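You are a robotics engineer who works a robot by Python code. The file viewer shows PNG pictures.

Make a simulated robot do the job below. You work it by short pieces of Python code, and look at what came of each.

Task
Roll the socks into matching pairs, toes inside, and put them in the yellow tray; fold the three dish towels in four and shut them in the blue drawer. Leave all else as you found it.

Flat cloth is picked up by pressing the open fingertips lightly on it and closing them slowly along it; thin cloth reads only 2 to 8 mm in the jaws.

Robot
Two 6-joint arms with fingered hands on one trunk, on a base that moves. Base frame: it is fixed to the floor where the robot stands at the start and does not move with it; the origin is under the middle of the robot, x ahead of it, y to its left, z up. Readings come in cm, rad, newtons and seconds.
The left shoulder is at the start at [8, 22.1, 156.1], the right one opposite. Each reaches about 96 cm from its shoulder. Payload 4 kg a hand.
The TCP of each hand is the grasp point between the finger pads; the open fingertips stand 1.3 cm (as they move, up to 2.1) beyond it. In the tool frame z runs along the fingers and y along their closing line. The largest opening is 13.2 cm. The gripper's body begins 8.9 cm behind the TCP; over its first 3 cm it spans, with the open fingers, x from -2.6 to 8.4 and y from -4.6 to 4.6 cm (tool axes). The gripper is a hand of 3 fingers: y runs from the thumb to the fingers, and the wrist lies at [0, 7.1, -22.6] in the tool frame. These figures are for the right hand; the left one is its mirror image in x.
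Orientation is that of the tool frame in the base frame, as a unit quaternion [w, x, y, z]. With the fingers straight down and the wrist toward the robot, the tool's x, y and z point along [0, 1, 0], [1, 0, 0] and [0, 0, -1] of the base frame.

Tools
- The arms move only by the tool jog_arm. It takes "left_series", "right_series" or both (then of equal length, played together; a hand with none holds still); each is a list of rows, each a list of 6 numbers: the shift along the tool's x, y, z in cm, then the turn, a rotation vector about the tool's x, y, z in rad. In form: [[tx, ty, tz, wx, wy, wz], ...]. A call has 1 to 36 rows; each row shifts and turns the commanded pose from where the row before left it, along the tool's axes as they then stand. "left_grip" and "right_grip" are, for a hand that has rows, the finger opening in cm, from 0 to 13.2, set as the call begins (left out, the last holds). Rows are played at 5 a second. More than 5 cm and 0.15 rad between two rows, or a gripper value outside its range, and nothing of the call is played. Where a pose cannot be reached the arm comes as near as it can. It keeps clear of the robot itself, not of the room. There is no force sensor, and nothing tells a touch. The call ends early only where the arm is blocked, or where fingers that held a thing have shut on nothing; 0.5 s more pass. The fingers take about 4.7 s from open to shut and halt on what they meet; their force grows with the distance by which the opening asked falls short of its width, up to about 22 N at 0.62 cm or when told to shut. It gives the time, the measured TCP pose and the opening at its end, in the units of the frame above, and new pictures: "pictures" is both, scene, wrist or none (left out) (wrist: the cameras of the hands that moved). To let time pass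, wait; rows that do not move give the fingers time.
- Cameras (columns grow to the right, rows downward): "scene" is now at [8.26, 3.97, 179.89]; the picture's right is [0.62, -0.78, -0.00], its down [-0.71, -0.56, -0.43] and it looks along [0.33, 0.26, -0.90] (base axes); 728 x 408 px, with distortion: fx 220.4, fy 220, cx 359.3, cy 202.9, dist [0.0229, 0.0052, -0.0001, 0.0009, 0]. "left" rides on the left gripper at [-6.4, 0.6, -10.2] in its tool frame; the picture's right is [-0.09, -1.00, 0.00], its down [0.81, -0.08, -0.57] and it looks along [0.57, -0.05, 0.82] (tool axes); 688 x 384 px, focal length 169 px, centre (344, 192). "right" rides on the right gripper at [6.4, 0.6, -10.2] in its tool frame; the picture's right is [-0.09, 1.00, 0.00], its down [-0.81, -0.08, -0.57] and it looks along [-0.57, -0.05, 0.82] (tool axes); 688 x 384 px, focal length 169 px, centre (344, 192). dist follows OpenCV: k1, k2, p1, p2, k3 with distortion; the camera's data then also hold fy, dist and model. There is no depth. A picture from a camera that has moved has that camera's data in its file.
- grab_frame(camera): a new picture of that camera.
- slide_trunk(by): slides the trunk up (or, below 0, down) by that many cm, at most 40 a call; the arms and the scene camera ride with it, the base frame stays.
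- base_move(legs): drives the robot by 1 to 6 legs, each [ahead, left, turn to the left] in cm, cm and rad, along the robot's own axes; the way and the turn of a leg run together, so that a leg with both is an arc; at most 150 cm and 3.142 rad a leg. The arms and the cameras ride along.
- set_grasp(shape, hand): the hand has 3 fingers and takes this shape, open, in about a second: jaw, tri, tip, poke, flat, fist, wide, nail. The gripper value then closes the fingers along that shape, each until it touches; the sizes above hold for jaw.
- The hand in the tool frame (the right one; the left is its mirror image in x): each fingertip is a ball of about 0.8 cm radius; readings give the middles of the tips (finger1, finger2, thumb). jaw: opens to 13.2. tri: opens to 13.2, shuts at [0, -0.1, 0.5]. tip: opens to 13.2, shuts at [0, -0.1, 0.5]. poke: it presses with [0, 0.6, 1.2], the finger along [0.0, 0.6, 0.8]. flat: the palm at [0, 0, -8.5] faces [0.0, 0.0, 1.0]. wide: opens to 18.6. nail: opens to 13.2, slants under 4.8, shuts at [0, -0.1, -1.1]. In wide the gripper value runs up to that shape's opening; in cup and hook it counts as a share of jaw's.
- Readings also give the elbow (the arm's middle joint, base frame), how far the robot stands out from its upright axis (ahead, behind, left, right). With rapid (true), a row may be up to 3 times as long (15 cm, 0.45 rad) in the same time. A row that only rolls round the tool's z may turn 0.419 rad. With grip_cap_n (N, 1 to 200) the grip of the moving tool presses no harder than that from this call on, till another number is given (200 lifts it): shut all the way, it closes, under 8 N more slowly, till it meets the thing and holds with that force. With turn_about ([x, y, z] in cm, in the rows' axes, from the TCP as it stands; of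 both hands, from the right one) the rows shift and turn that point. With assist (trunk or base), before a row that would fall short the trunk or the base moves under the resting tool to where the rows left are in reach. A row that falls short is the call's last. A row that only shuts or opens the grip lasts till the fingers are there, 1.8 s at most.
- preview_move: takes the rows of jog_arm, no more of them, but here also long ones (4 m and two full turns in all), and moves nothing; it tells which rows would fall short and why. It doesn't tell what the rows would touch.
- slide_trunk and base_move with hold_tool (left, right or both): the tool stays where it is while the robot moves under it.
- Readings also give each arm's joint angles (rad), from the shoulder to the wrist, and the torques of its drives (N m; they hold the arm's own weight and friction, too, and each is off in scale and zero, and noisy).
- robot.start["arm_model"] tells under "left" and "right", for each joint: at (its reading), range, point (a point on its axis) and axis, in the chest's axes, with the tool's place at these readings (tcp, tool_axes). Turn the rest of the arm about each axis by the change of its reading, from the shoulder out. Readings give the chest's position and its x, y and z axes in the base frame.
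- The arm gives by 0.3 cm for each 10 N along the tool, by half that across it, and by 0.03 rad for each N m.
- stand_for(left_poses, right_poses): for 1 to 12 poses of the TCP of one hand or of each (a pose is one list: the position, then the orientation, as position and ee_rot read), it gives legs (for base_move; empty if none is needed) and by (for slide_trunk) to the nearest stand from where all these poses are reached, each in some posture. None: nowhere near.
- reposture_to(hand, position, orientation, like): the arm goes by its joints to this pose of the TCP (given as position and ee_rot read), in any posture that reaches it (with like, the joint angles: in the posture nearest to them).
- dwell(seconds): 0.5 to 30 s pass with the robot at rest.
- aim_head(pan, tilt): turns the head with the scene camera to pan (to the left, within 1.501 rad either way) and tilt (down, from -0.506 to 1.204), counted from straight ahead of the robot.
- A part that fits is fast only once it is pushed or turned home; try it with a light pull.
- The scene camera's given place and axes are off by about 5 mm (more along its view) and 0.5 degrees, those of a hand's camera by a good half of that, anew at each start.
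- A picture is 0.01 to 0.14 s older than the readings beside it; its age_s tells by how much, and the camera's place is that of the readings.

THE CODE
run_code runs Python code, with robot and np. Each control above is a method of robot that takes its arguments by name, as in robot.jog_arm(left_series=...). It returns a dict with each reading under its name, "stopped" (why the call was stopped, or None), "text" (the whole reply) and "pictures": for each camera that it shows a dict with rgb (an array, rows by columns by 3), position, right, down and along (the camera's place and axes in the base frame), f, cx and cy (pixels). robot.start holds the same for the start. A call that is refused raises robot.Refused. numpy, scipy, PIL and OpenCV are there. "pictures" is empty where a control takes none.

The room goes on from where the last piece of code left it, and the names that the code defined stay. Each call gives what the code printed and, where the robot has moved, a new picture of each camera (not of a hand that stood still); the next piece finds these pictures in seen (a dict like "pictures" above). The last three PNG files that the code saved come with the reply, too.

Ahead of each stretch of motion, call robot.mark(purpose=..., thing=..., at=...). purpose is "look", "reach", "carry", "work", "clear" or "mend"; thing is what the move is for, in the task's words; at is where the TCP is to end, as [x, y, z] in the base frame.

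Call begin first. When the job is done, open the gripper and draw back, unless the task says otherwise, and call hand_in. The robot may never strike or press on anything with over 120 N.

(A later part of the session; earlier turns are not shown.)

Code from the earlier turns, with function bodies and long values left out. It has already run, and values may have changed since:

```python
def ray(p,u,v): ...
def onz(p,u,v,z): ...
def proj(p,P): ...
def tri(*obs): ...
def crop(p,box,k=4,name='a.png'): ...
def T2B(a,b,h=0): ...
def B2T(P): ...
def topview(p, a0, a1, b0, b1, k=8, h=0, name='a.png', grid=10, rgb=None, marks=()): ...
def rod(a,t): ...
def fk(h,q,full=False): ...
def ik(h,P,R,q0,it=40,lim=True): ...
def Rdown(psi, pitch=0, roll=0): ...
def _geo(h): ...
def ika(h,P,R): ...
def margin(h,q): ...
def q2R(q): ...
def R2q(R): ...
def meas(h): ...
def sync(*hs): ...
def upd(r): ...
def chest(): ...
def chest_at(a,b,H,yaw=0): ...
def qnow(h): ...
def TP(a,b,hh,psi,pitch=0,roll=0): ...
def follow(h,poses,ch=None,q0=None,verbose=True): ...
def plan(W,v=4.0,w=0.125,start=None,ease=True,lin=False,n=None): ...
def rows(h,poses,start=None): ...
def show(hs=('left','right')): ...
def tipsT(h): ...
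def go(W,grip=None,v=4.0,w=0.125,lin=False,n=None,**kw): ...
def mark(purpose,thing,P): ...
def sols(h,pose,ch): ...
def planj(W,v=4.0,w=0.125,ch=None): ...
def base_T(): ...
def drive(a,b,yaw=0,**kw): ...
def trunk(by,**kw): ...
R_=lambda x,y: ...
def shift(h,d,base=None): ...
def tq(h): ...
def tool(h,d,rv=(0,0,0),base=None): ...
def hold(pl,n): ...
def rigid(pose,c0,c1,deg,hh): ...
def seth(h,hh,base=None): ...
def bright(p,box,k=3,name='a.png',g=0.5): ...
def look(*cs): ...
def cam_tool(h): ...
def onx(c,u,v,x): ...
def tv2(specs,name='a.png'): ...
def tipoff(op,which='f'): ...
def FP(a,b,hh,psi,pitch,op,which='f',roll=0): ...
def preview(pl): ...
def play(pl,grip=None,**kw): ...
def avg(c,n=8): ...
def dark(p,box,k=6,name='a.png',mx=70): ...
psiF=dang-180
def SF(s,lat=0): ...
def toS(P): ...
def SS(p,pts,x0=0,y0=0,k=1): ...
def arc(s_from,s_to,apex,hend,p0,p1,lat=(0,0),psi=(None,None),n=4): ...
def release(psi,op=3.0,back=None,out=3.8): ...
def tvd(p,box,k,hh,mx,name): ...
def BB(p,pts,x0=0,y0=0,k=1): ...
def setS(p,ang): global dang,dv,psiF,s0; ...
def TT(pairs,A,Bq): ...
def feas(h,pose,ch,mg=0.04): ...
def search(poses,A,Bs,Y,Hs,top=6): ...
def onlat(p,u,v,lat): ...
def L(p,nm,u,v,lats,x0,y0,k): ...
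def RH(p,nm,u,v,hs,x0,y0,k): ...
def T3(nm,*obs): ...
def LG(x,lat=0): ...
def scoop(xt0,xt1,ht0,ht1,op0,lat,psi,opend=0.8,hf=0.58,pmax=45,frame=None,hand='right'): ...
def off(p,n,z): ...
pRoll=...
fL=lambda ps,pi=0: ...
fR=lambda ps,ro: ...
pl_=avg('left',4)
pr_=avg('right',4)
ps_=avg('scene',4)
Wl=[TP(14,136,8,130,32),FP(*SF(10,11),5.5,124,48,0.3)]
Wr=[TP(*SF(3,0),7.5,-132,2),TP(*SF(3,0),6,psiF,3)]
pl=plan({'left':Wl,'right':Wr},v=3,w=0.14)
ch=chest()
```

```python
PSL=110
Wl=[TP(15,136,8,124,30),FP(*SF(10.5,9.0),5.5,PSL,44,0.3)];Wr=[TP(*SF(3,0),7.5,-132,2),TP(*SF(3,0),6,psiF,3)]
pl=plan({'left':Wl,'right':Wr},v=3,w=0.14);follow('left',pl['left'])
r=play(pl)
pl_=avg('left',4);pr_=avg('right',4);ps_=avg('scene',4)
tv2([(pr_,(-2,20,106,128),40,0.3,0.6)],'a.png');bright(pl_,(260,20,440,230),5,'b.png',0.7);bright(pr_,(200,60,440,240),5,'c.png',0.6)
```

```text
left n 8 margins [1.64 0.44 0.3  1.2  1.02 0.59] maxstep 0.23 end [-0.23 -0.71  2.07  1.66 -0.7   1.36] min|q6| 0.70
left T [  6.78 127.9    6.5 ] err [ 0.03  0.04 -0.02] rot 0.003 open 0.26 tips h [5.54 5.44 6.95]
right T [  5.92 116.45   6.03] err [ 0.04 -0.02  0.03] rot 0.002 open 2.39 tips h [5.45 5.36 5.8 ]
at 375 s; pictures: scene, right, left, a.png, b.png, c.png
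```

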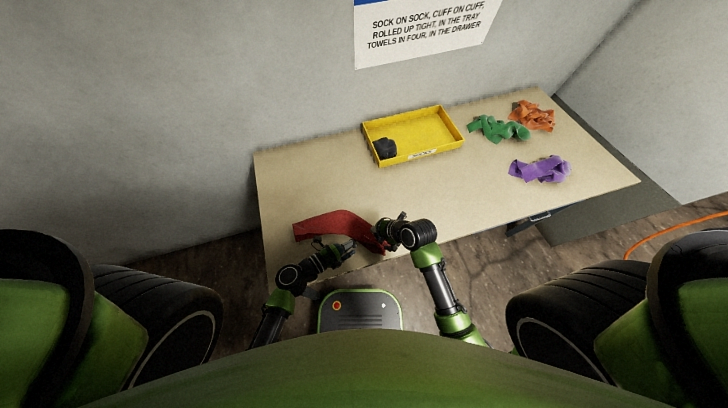

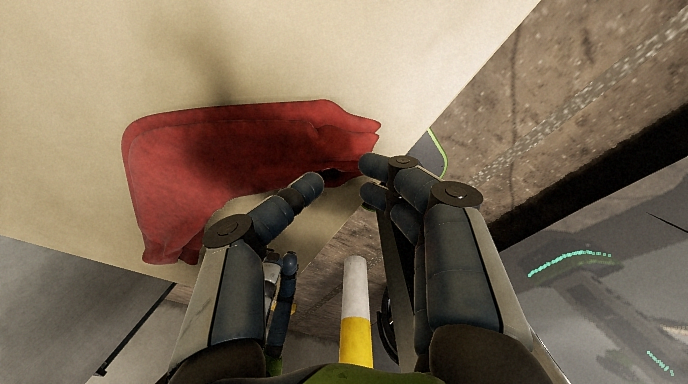

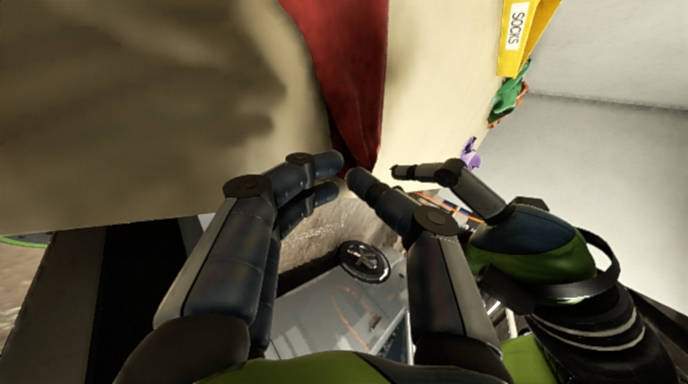

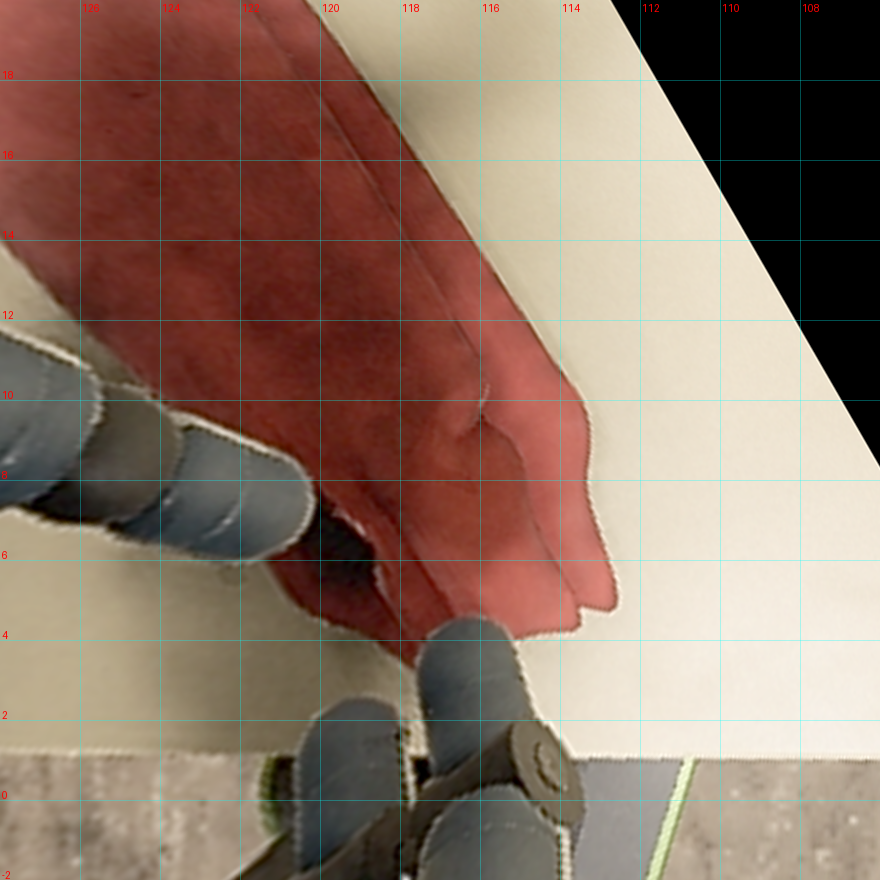

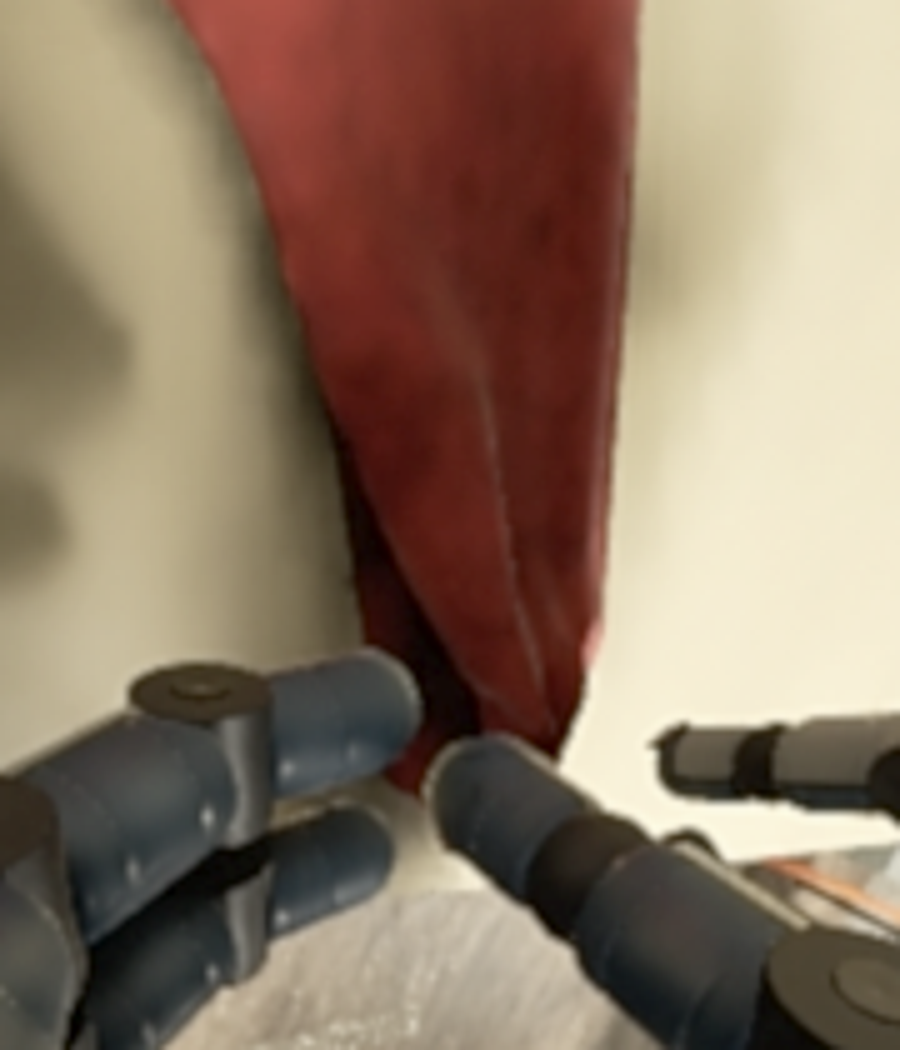

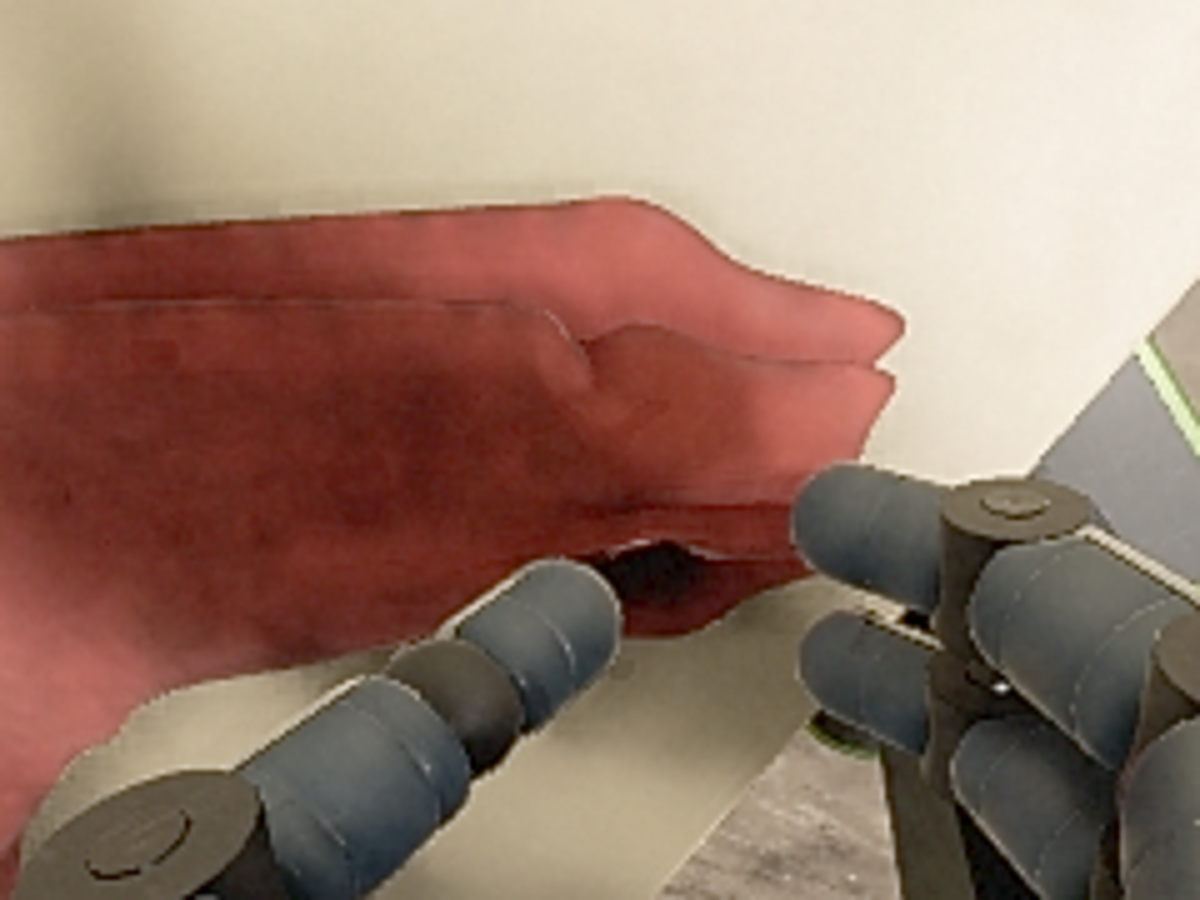

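```python
p1=FP(*SF(5.0,-0.6),0.72,psiF,3,1.8,'t')
go({'right':[shift('right',[0,0,1.8],p1),p1]},v=[2,0.8],grip={'right':1.8})
mark('work','red socks',FP(*SF(9,-.8),1.9,psiF,-54,0,'t'))
pl=plan({'right':[FP(*SF(5.0,-0.6),0.72,psiF,6,0.3,'t')]},n=4,ease=False)
r=play(hold(pl,3),grip={'right':0},grip_cap_n=14)
r=go({'right':[FP(*SF(5.2,-.6),2.4,psiF,-8,0,'t'),FP(*SF(6.6,-.7),3.8,psiF,-30,0,'t')]},v=0.9)
pl_=avg('left',4);pr_=avg('right',4)
bright(pl_,(280,40,440,220),5,'b.png',0.6);bright(pr_,(220,60,440,250),5,'c.png',0.6)
```

```text
right T [  6.51 116.15   1.26] err [0.12 0.04 0.2 ] rot 0.002 open 1.9 tips h [0.68 0.74 1.03]
right T [  7.09 116.57   1.3 ] err [0.11 0.03 0.26] rot 0.004 open 0.0 tips h [0.63 0.77 0.82]
right T [  8.87 117.71   4.59] err [ 0.11  0.01 -0.02] rot 0.003 open 0.0 tips h [4.39 4.39 3.9 ]
at 380 s; pictures: scene, right, b.png, c.png
```

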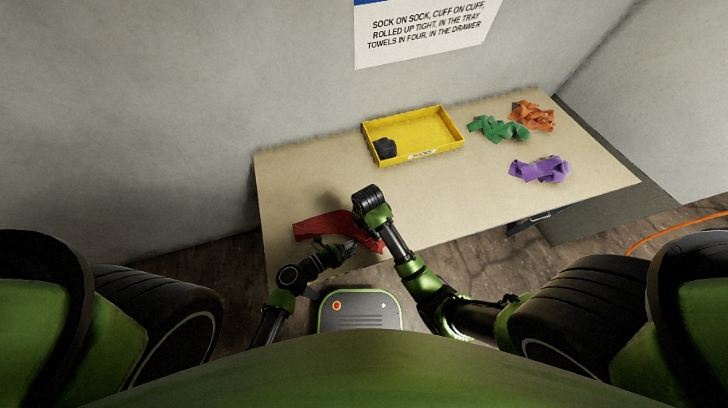

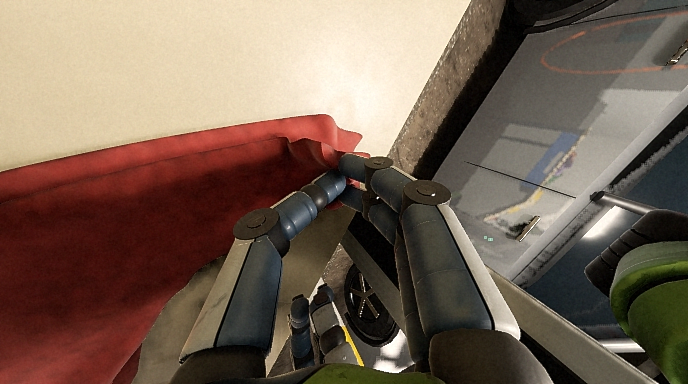

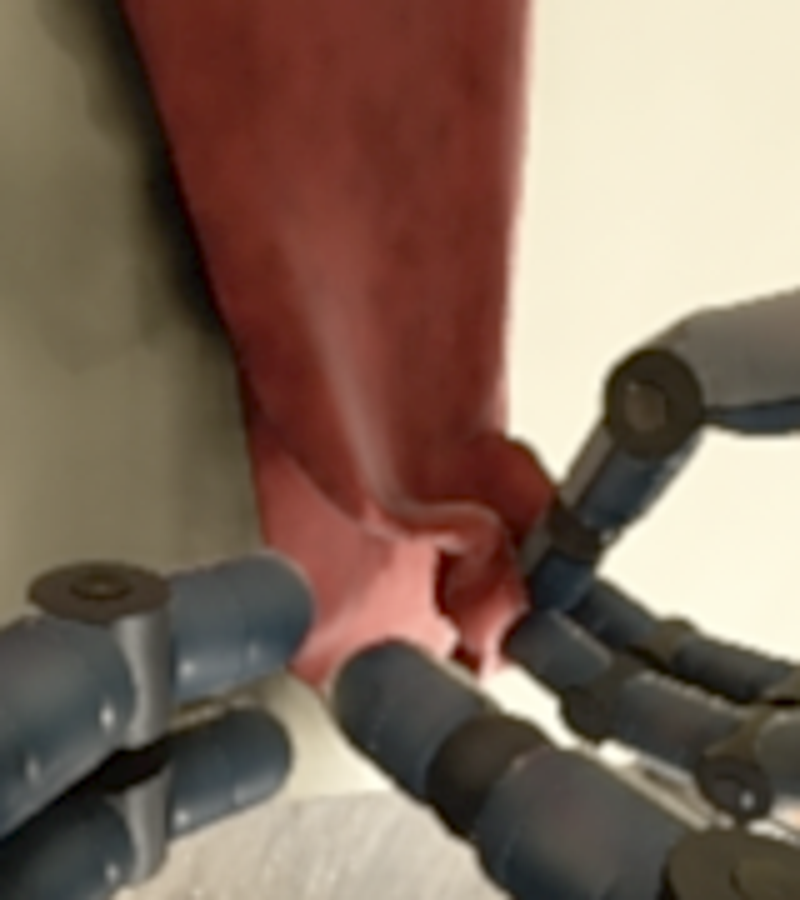

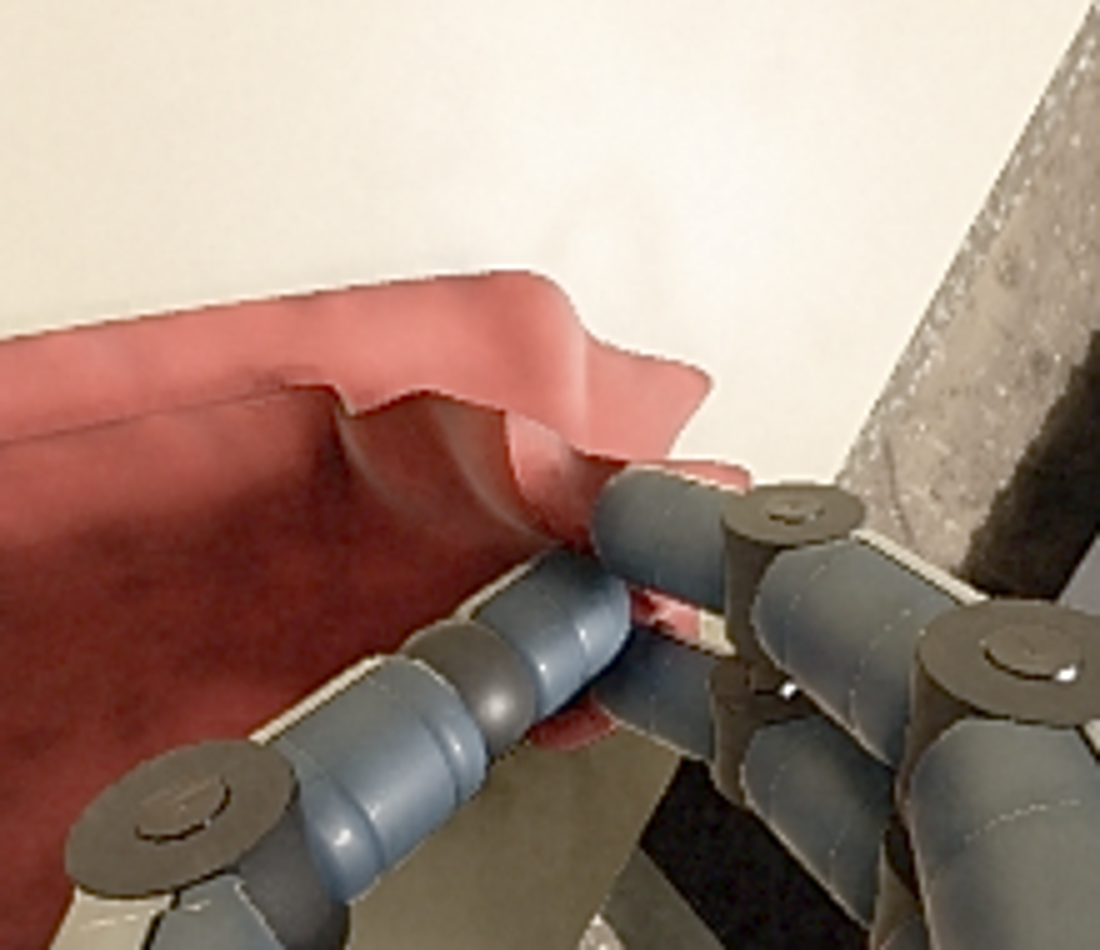

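```python
for nm,u,v in [('B tip',712,380),('B bump',540,278),('B kink',585,340),('A tip',750,470),('A edge',505,412),('A edge2',335,385)]:
    RH(pr_,nm,u,v,(0,1,2,3),220,60,5)
for nm,u,v in [('B in',255,450),('B in2',310,680),('ridge',440,545),('ridge2',480,670),('A',500,520),('far bump',500,432),('far bump2',555,490)]:
    L(pl_,nm,u,v,(-4,-1,1,2.5,4.4),280,40,5)
print([np.r_[toS(T2B(*t)),t[2]].round(1) for t in tipsT('right')])
bright(pl_,(320,110,400,190),12,'a.png',0.7)
```

```text
B tip [array([ 1.3, -2. ,  0. ]), array([ 2. , -2.4,  1. ]), array([ 2.7, -2.8,  2. ]), array([ 3.4, -3.2,  3. ])]
B bump [array([ 4.7, -4.5,  0. ]), array([ 5.1, -4.7,  1. ]), array([ 5.6, -4.9,  2. ]), array([ 6., -5.,  3.])]
B kink [array([ 4. , -3.3,  0. ]), array([ 4.5, -3.6,  1. ]), array([ 5. , -3.9,  2. ]), array([ 5.5, -4.2,  3. ])]
A tip [array([0.4, 0.1, 0. ]), array([ 1.2, -0.4,  1. ]), array([ 1.9, -1. ,  2. ]), array([ 2.7, -1.5,  3. ])]
A edge [array([ 5.7, -2.5,  0. ]), array([ 6. , -2.8,  1. ]), array([ 6.4, -3.2,  2. ]), array([ 6.8, -3.5,  3. ])]
A edge2 [array([ 8.3, -3.6,  0. ]), array([ 8.5, -3.8,  1. ]), array([ 8.7, -4.1,  2. ]), array([ 8.9, -4.3,  3. ])]
B in [array([  4.2,  -4. , -11.1]), array([ 6.6, -1. , -7. ]), array([ 8.2,  1. , -4.3]), array([ 9.4,  2.5, -2.3]), array([10.9,  4.4,  0.3])]
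B in2 [array([ -6.5,  -4. , -10. ]), array([-2.3, -1. , -6.1]), array([ 0.5,  1. , -3.5]), array([ 2.6,  2.5, -1.5]), array([5.2, 4.4, 0.9])]
ridge [array([ 3.5, -4. , -2.2]), array([ 6. , -1. ,  0.4]), array([7.7, 1. , 2.2]), array([8.9, 2.5, 3.5]), array([10.5,  4.4,  5.1])]
ridge2 [array([-0.8, -4. , -0.4]), array([ 2.4, -1. ,  1.9]), array([4.6, 1. , 3.4]), array([6.2, 2.5, 4.6]), array([8.3, 4.4, 6. ])]
A [array([ 5.2, -4. ,  0.1]), array([ 7.4, -1. ,  2.3]), array([8.9, 1. , 3.8]), array([10. ,  2.5,  4.9]), array([11.4,  4.4,  6.3])]
far bump [array([ 7.8, -4. , -0. ]), array([ 9.6, -1. ,  2.2]), array([10.8,  1. ,  3.7]), array([11.7,  2.5,  4.8]), array([12.8,  4.4,  6.2])]
far bump2 [array([ 6.7, -4. ,  1.9]), array([ 8.7, -1. ,  3.8]), array([10. ,  1. ,  5.1]), array([11. ,  2.5,  6. ]), array([12.2,  4.4,  7.2])]
[array([ 5.3, -2. ,  4.4]), array([5.5, 0.4, 4.4]), array([ 6.5, -0.8,  3.9])]
at 380 s; pictures: a.png
```

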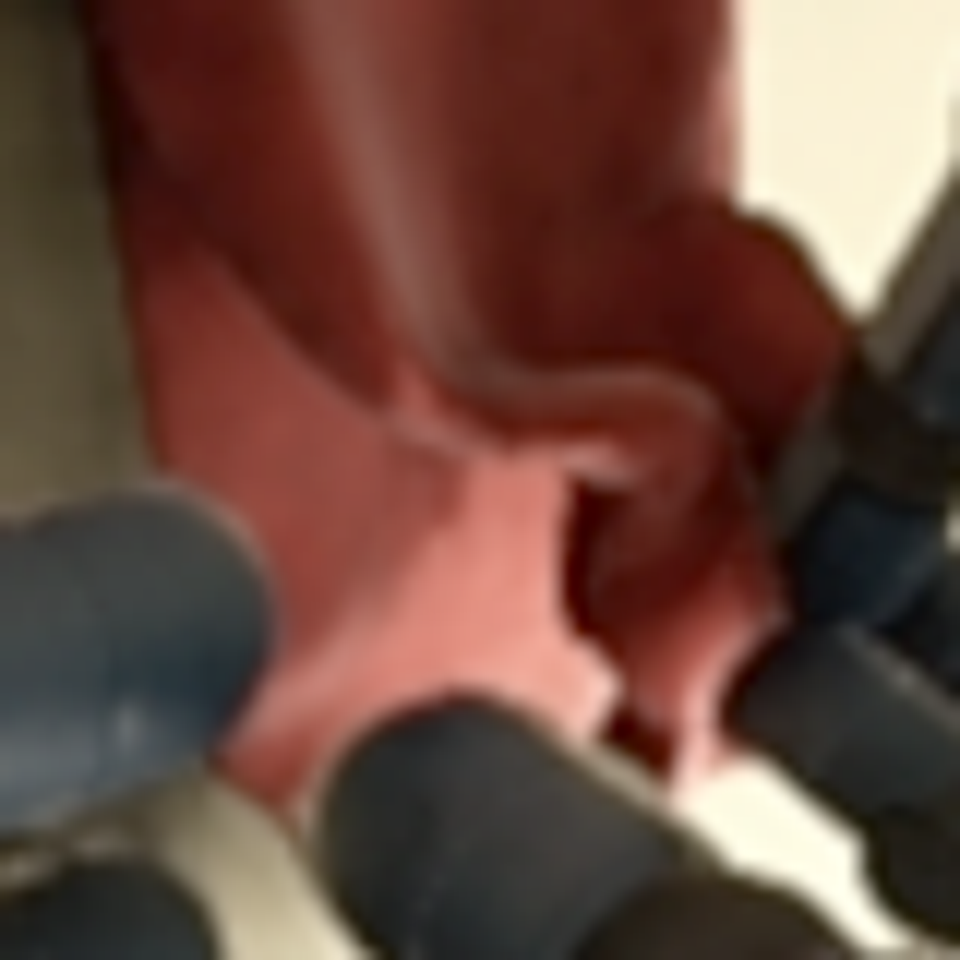

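```python
mark('mend','red socks',FP(*SF(5.9,-0.5),0.72,psiF,3,3.4,'t'))
r=go({'right':[FP(*SF(5.2,-.6),2.6,psiF,-8,0,'t'),FP(*SF(4.3,-.5),1.7,psiF,3,0,'t')]},v=1.0,quiet=True)
r=play(plan({'right':[FP(*SF(5.9,-0.4),2.3,psiF,3,3.6,'t')]},n=7,ease=False),grip={'right':3.6})
pl_=avg('left',4);pr_=avg('right',4)
bright(pl_,(280,40,440,220),5,'b.png',0.6);bright(pr_,(220,60,440,250),5,'c.png',0.6);tv2([(pr_,(-2,20,106,128),40,0.3,0.6)],'a.png');print(tipsT('right'))
```

```text
right T [  6.4  116.31   2.49] err [ 0.13  0.04 -0.1 ] rot 0.005 open 3.74 tips h [1.94 1.84 2.2 ]
[[  5.   113.88   1.94]
 [  3.64 115.82   1.84]
 [  8.61 117.91   2.2 ]]
at 384 s; pictures: scene, right, b.png, c.png, a.png
```

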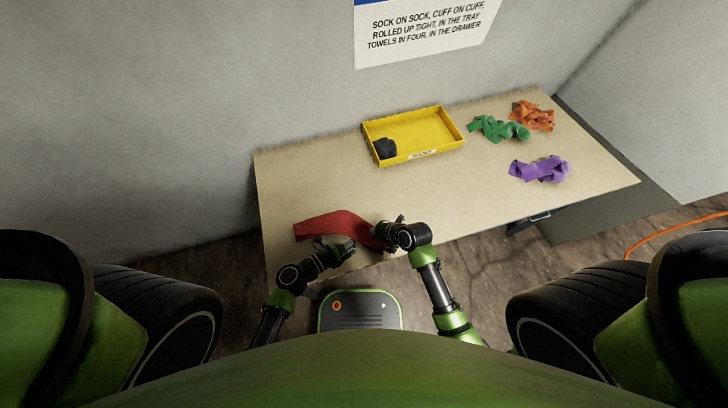

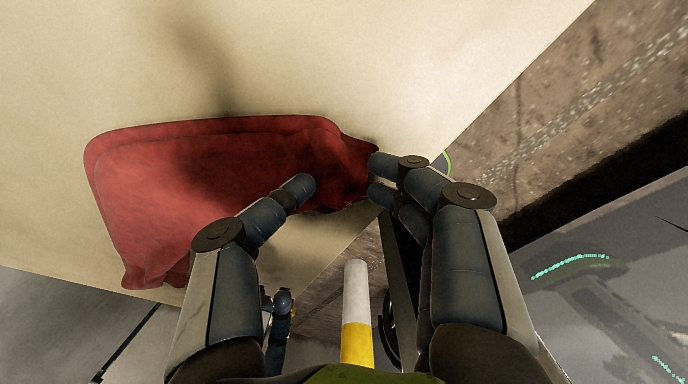

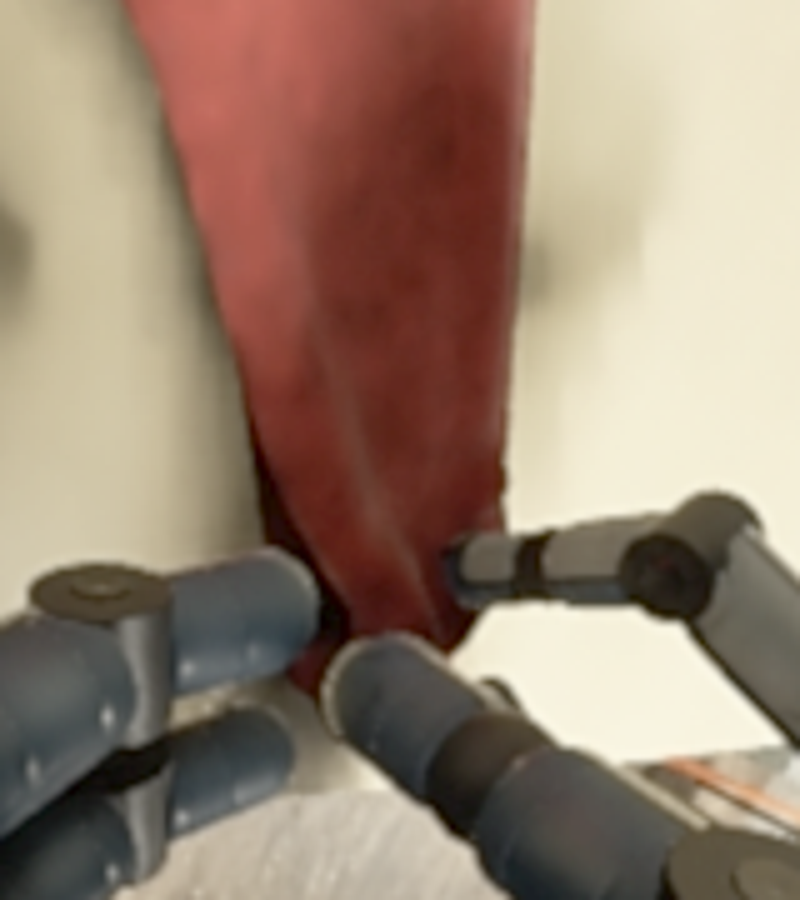

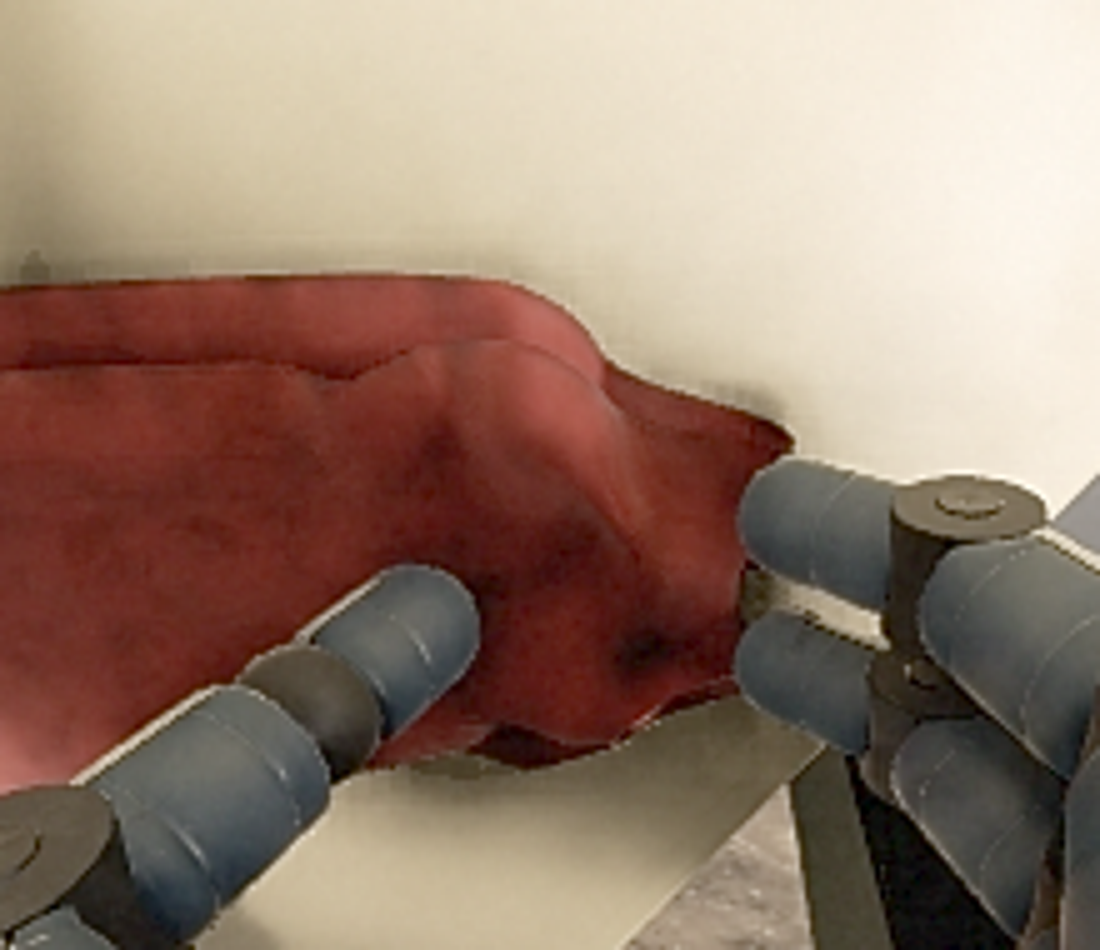

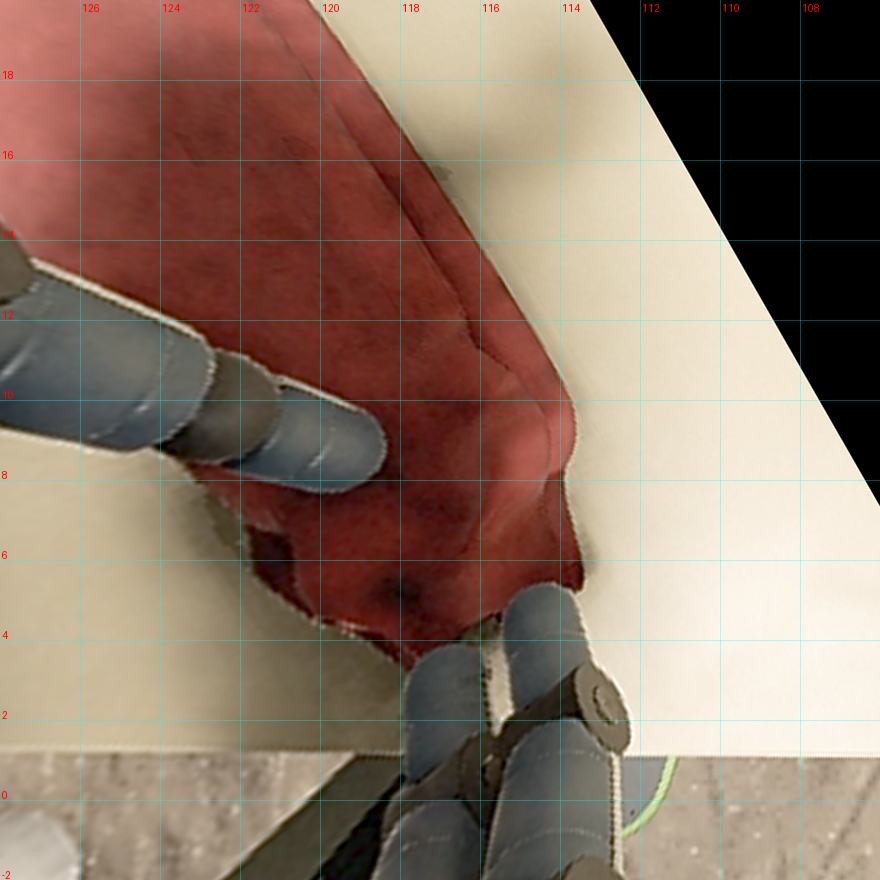

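```python
def tf(xt,lat,ht,hf,op,psi,frame=None):
    fr=frame or SF;sep=op+1.66
    pit=np.degrees(np.arcsin((ht-hf)/sep))-np.degrees(0.09/sep)
    return FP(*fr(xt,lat),ht,psi,pit,op,'t')
p1=tf(6.0,-0.2,0.74,0.36,3.6,psiF)
go({'right':[p1]},v=0.7)
mark('work','red socks',FP(*SF(9,-.8),1.9,psiF,-54,0,'t'))
rows_=[tf(6.0,-0.2,0.74+0.03*k,0.38,max(0.3,3.6-0.56*k),psiF) for k in range(1,8)]
r=play(hold({'right':rows_},2),grip={'right':0},grip_cap_n=14)
pr0=avg('right',3);bright(pr0,(220,60,440,250),4,'a.png',0.6)
r=go({'right':[FP(*SF(6.1,-.3),2.4,psiF,0,0,'t'),FP(*SF(7.0,-.5),3.8,psiF,-25,0,'t')]},v=0.9)
pl_=avg('left',4);pr_=avg('right',4)
bright(pl_,(280,40,440,220),5,'b.png',0.6);bright(pr_,(220,60,440,250),5,'c.png',0.6)
```

```text
right T [  6.34 116.49   1.17] err [ 0.1  -0.    0.15] rot 0.005 open 3.74 tips h [0.51 0.49 0.91]
right T [  7.67 117.37   1.15] err [ 0.13 -0.06  0.04] rot 0.005 open 0.0 tips h [0.55 0.4  0.96]
right T [  9.04 118.06   4.55] err [ 0.13  0.   -0.01] rot 0.003 open 0.0 tips h [4.28 4.14 3.61]
at 390 s; pictures: scene, right, a.png, b.png, c.png
```

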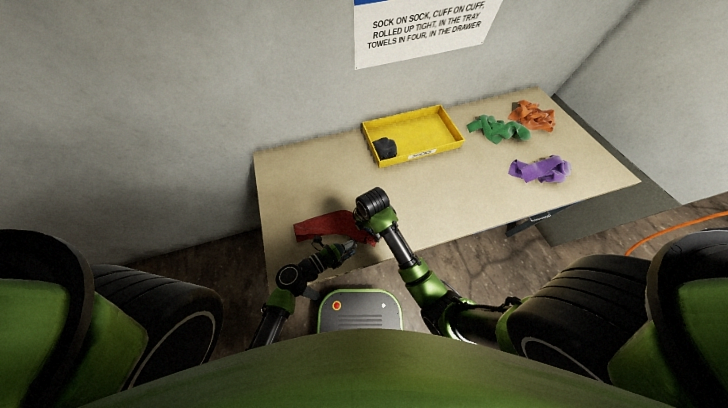

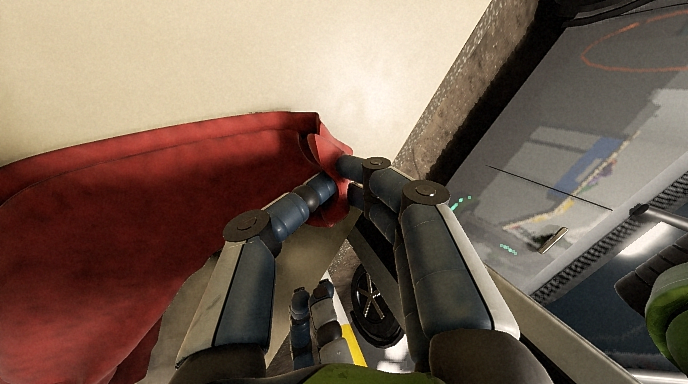

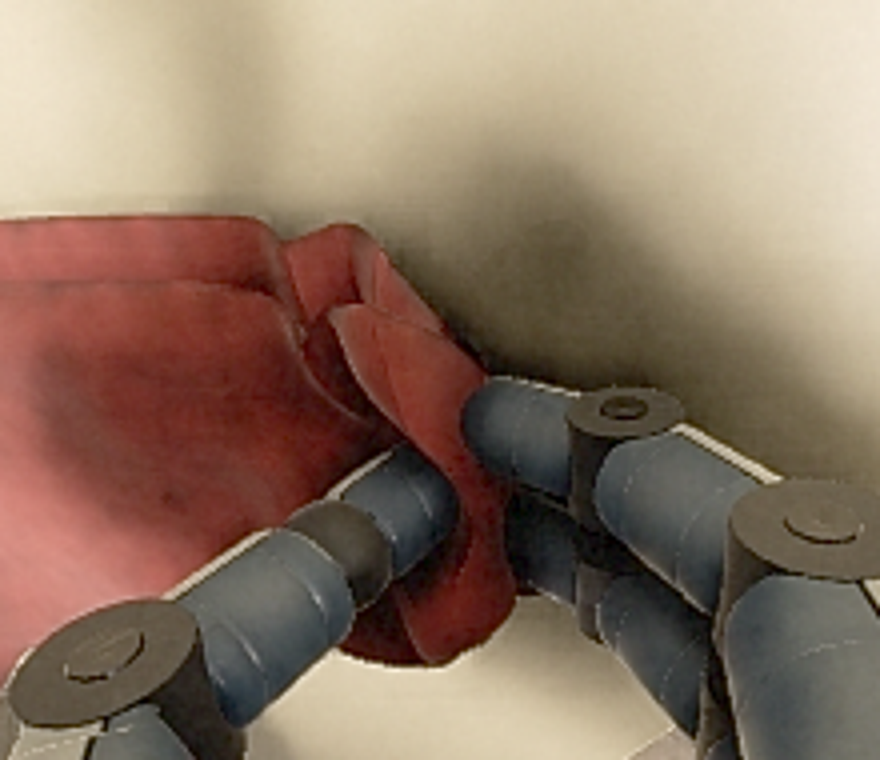

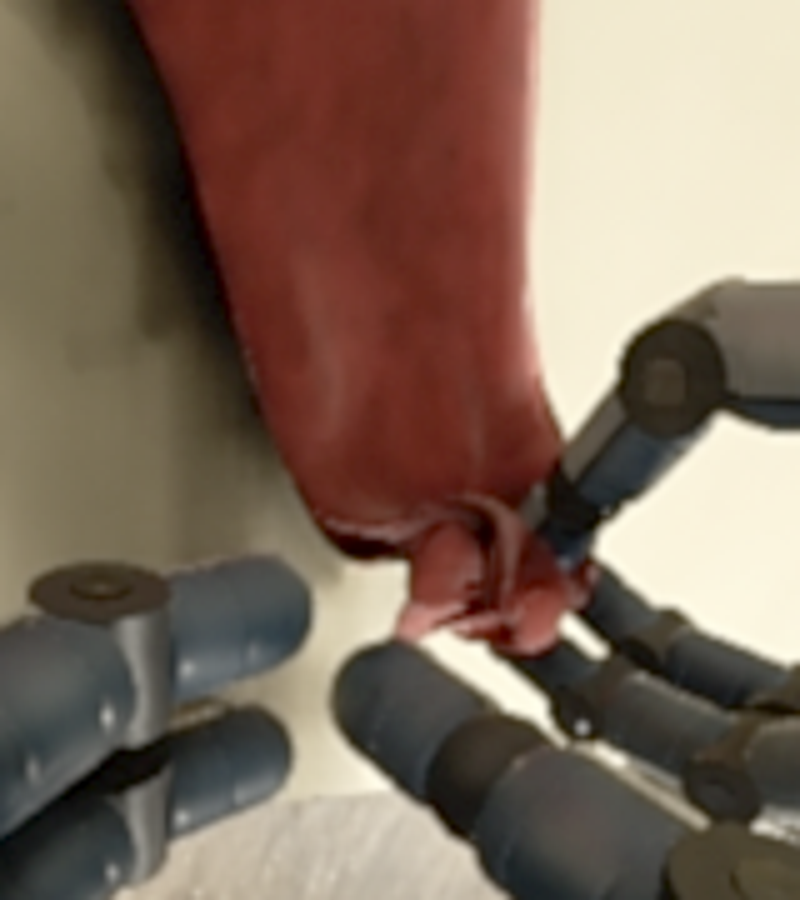

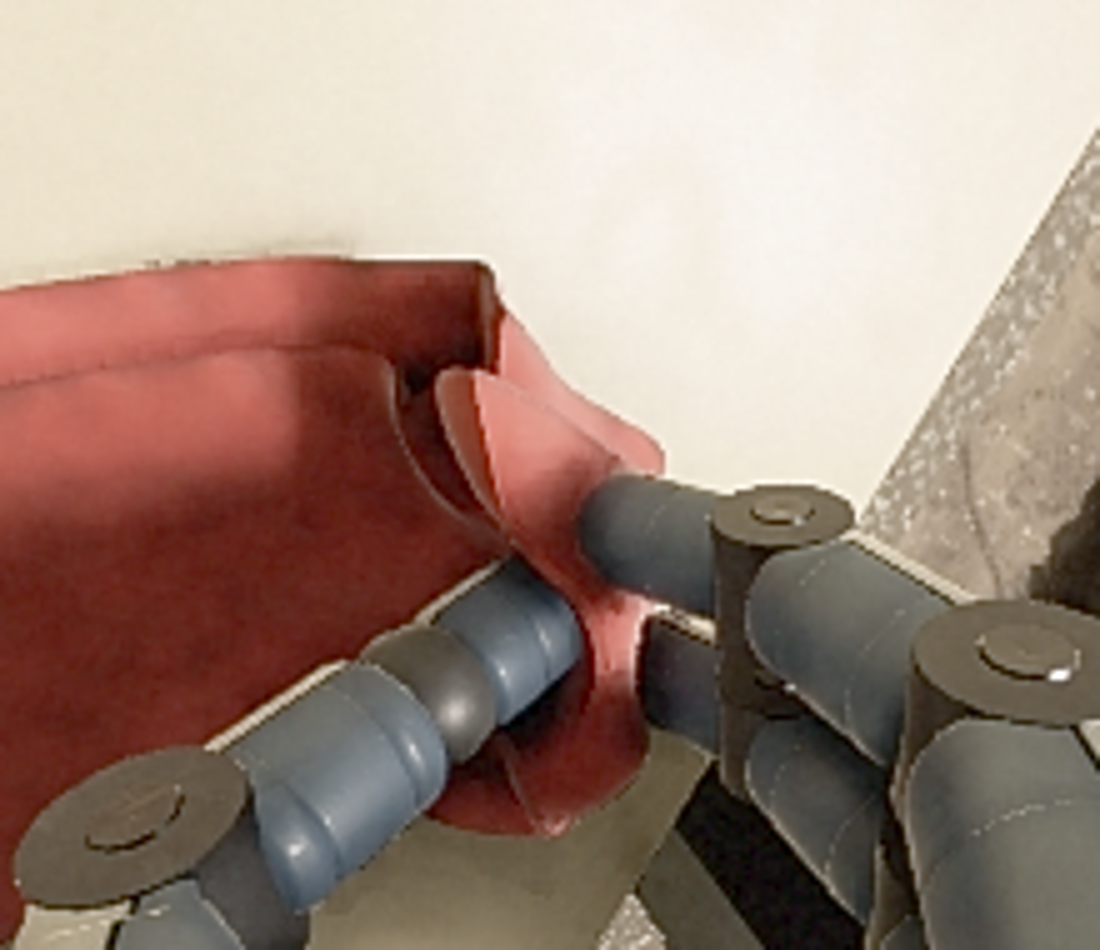

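```python
r=go({'right':[FP(*SF(8.3,-.8),3.5,psiF,-48,0,'t'),FP(*SF(8.6,-1.0),1.9,psiF,-54,0,'t')],'left':[FP(*SF(9.6,8),5.5,PSL,45,0.3),FP(*SF(9,6.5),5.2,PSL,46,0.3)]},v=0.9)
pl_=avg('left',4);pr_=avg('right',4)
bright(pl_,(280,40,440,220),5,'b.png',0.6);bright(pr_,(220,60,440,250),5,'c.png',0.6)
print([np.r_[toS(T2B(*t)),t[2]].round(1) for t in tipsT('right')],[np.r_[toS(T2B(*t)),t[2]].round(1) for t in tipsT('left')])
```

```text
right T [ 11.   118.91   2.86] err [ 0.15  0.04 -0.  ] rot 0.002 open 0.0 tips h [2.93 2.9  1.76]
left T [  7.12 125.01   6.16] err [ 0.12  0.01 -0.07] rot 0.003 open 0.26 tips h [5.2  5.09 6.65]
[array([ 7.9, -2.3,  2.9]), array([7.7, 0.2, 2.9]), array([ 8.8, -1. ,  1.8])] [array([10.3,  6.1,  5.2]), array([8. , 6.8, 5.1]), array([8.8, 5.2, 6.6])]
at 393 s; pictures: scene, right, left, b.png, c.png
```

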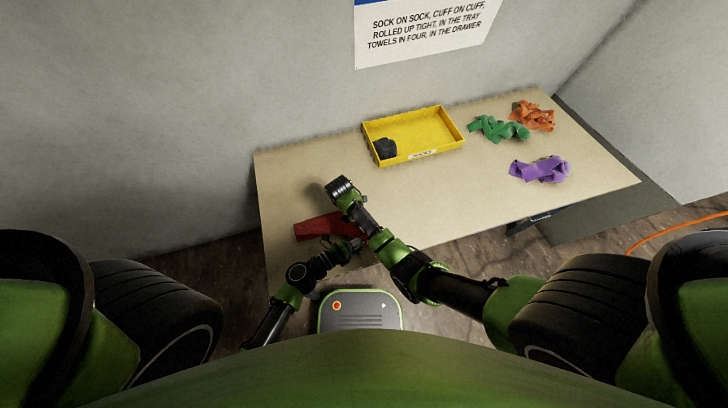

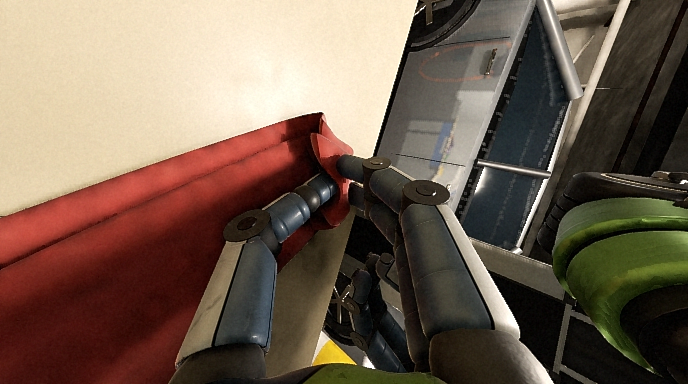

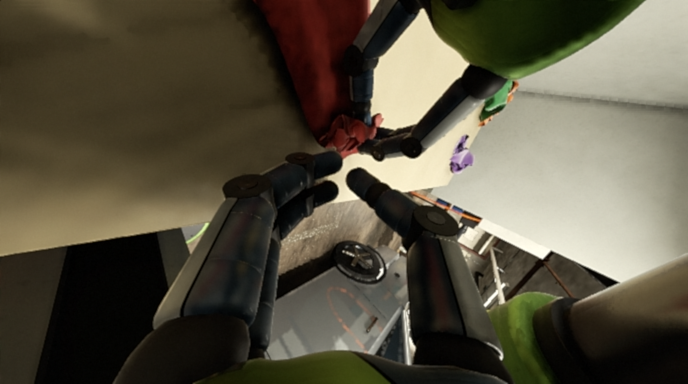

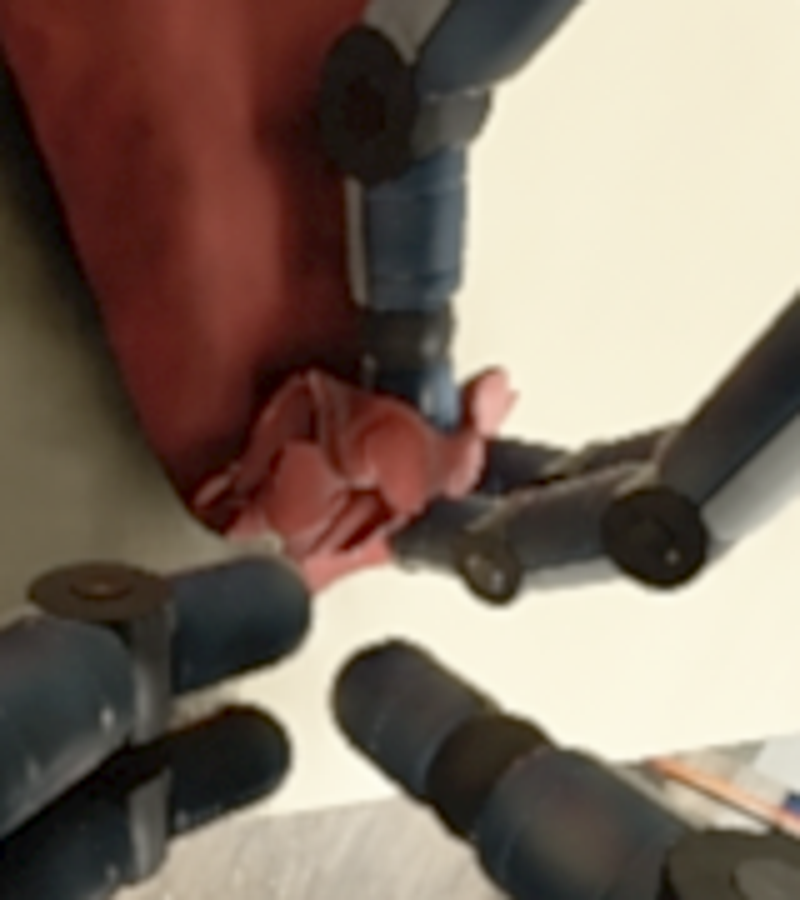

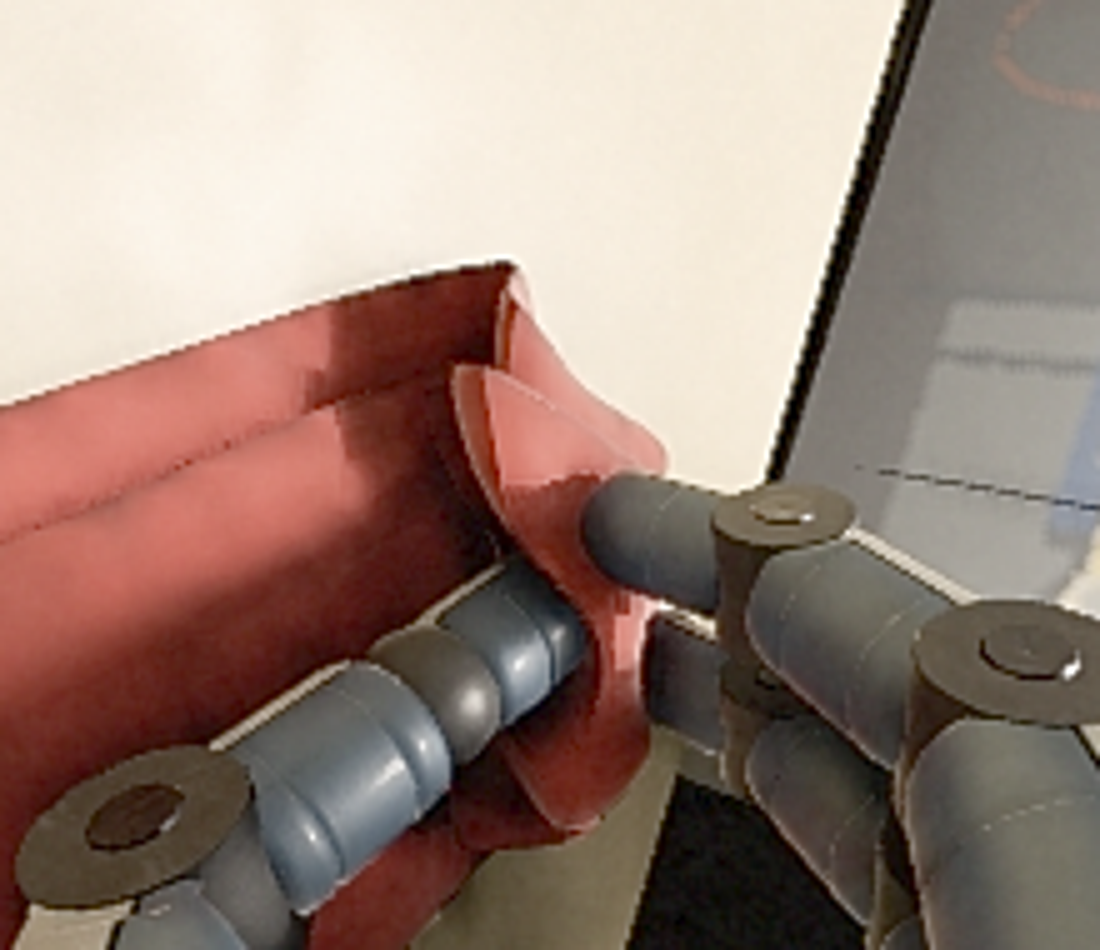

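```python
for nm,u,v in [('fold',205,525),('front',310,372),('B ridge',300,470),('toe tip',312,590),('A ridge',400,450),('far',495,385),('edge',140,440)]:
    L(pl_,nm,u,v,(-3,1,2,3,4.2),280,40,5)
for nm,u,v in [('far fold',512,262),('A far',465,368),('B tip',665,455),('near',570,830),('near2',470,845)]:
    RH(pr_,nm,u,v,(0.5,1.5,2.5,3.5),220,60,5)
bright(pl_,(305,100,395,175),12,'a.png',0.6)
```

```text
fold [array([ 2.1, -3. , -9.3]), array([ 6.2,  1. , -3.3]), array([ 7.2,  2. , -1.8]), array([ 8.3,  3. , -0.3]), array([9.5, 4.2, 1.5])]
front [array([ 8.6, -3. , -3.1]), array([10.9,  1. ,  1.2]), array([11.5,  2. ,  2.3]), array([12.1,  3. ,  3.3]), array([12.8,  4.2,  4.6])]
B ridge [array([ 5.7, -3. , -4. ]), array([8.8, 1. , 0.6]), array([9.6, 2. , 1.7]), array([10.4,  3. ,  2.8]), array([11.3,  4.2,  4.2])]
toe tip [array([ 1.6, -3. , -4.1]), array([5.8, 1. , 0.4]), array([6.9, 2. , 1.6]), array([7.9, 3. , 2.7]), array([9.2, 4.2, 4.1])]
A ridge [array([ 7.3, -3. , -0.2]), array([10. ,  1. ,  3.3]), array([10.7,  2. ,  4.2]), array([11.3,  3. ,  5.1]), array([12.2,  4.2,  6.1])]
far [array([ 9.5, -3. ,  2.5]), array([11.6,  1. ,  5.3]), array([12.1,  2. ,  6. ]), array([12.6,  3. ,  6.7]), array([13.3,  4.2,  7.5])]
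edge [array([  4.5,  -3. , -12. ]), array([ 7.9,  1. , -5.3]), array([ 8.8,  2. , -3.6]), array([ 9.6,  3. , -1.9]), array([10.7,  4.2,  0.1])]
far fold [array([ 7.2, -5.4,  0.5]), array([ 8.2, -5.6,  1.5]), array([ 9.3, -5.9,  2.5]), array([10.3, -6.1,  3.5])]
A far [array([ 8.4, -4.3,  0.5]), array([ 9.3, -4.6,  1.5]), array([10.2, -5. ,  2.5]), array([11.1, -5.4,  3.5])]
B tip [array([ 3.8, -1.3,  0.5]), array([ 5.2, -2. ,  1.5]), array([ 6.7, -2.7,  2.5]), array([ 8.1, -3.4,  3.5])]
near [array([8. , 5.1, 0.5]), array([9. , 3.7, 1.5]), array([9.9, 2.2, 2.5]), array([10.9,  0.8,  3.5])]
near2 [array([10.4,  3.3,  0.5]), array([11.1,  2.1,  1.5]), array([11.8,  0.9,  2.5]), array([12.5, -0.4,  3.5])]
at 393 s; pictures: a.png
```

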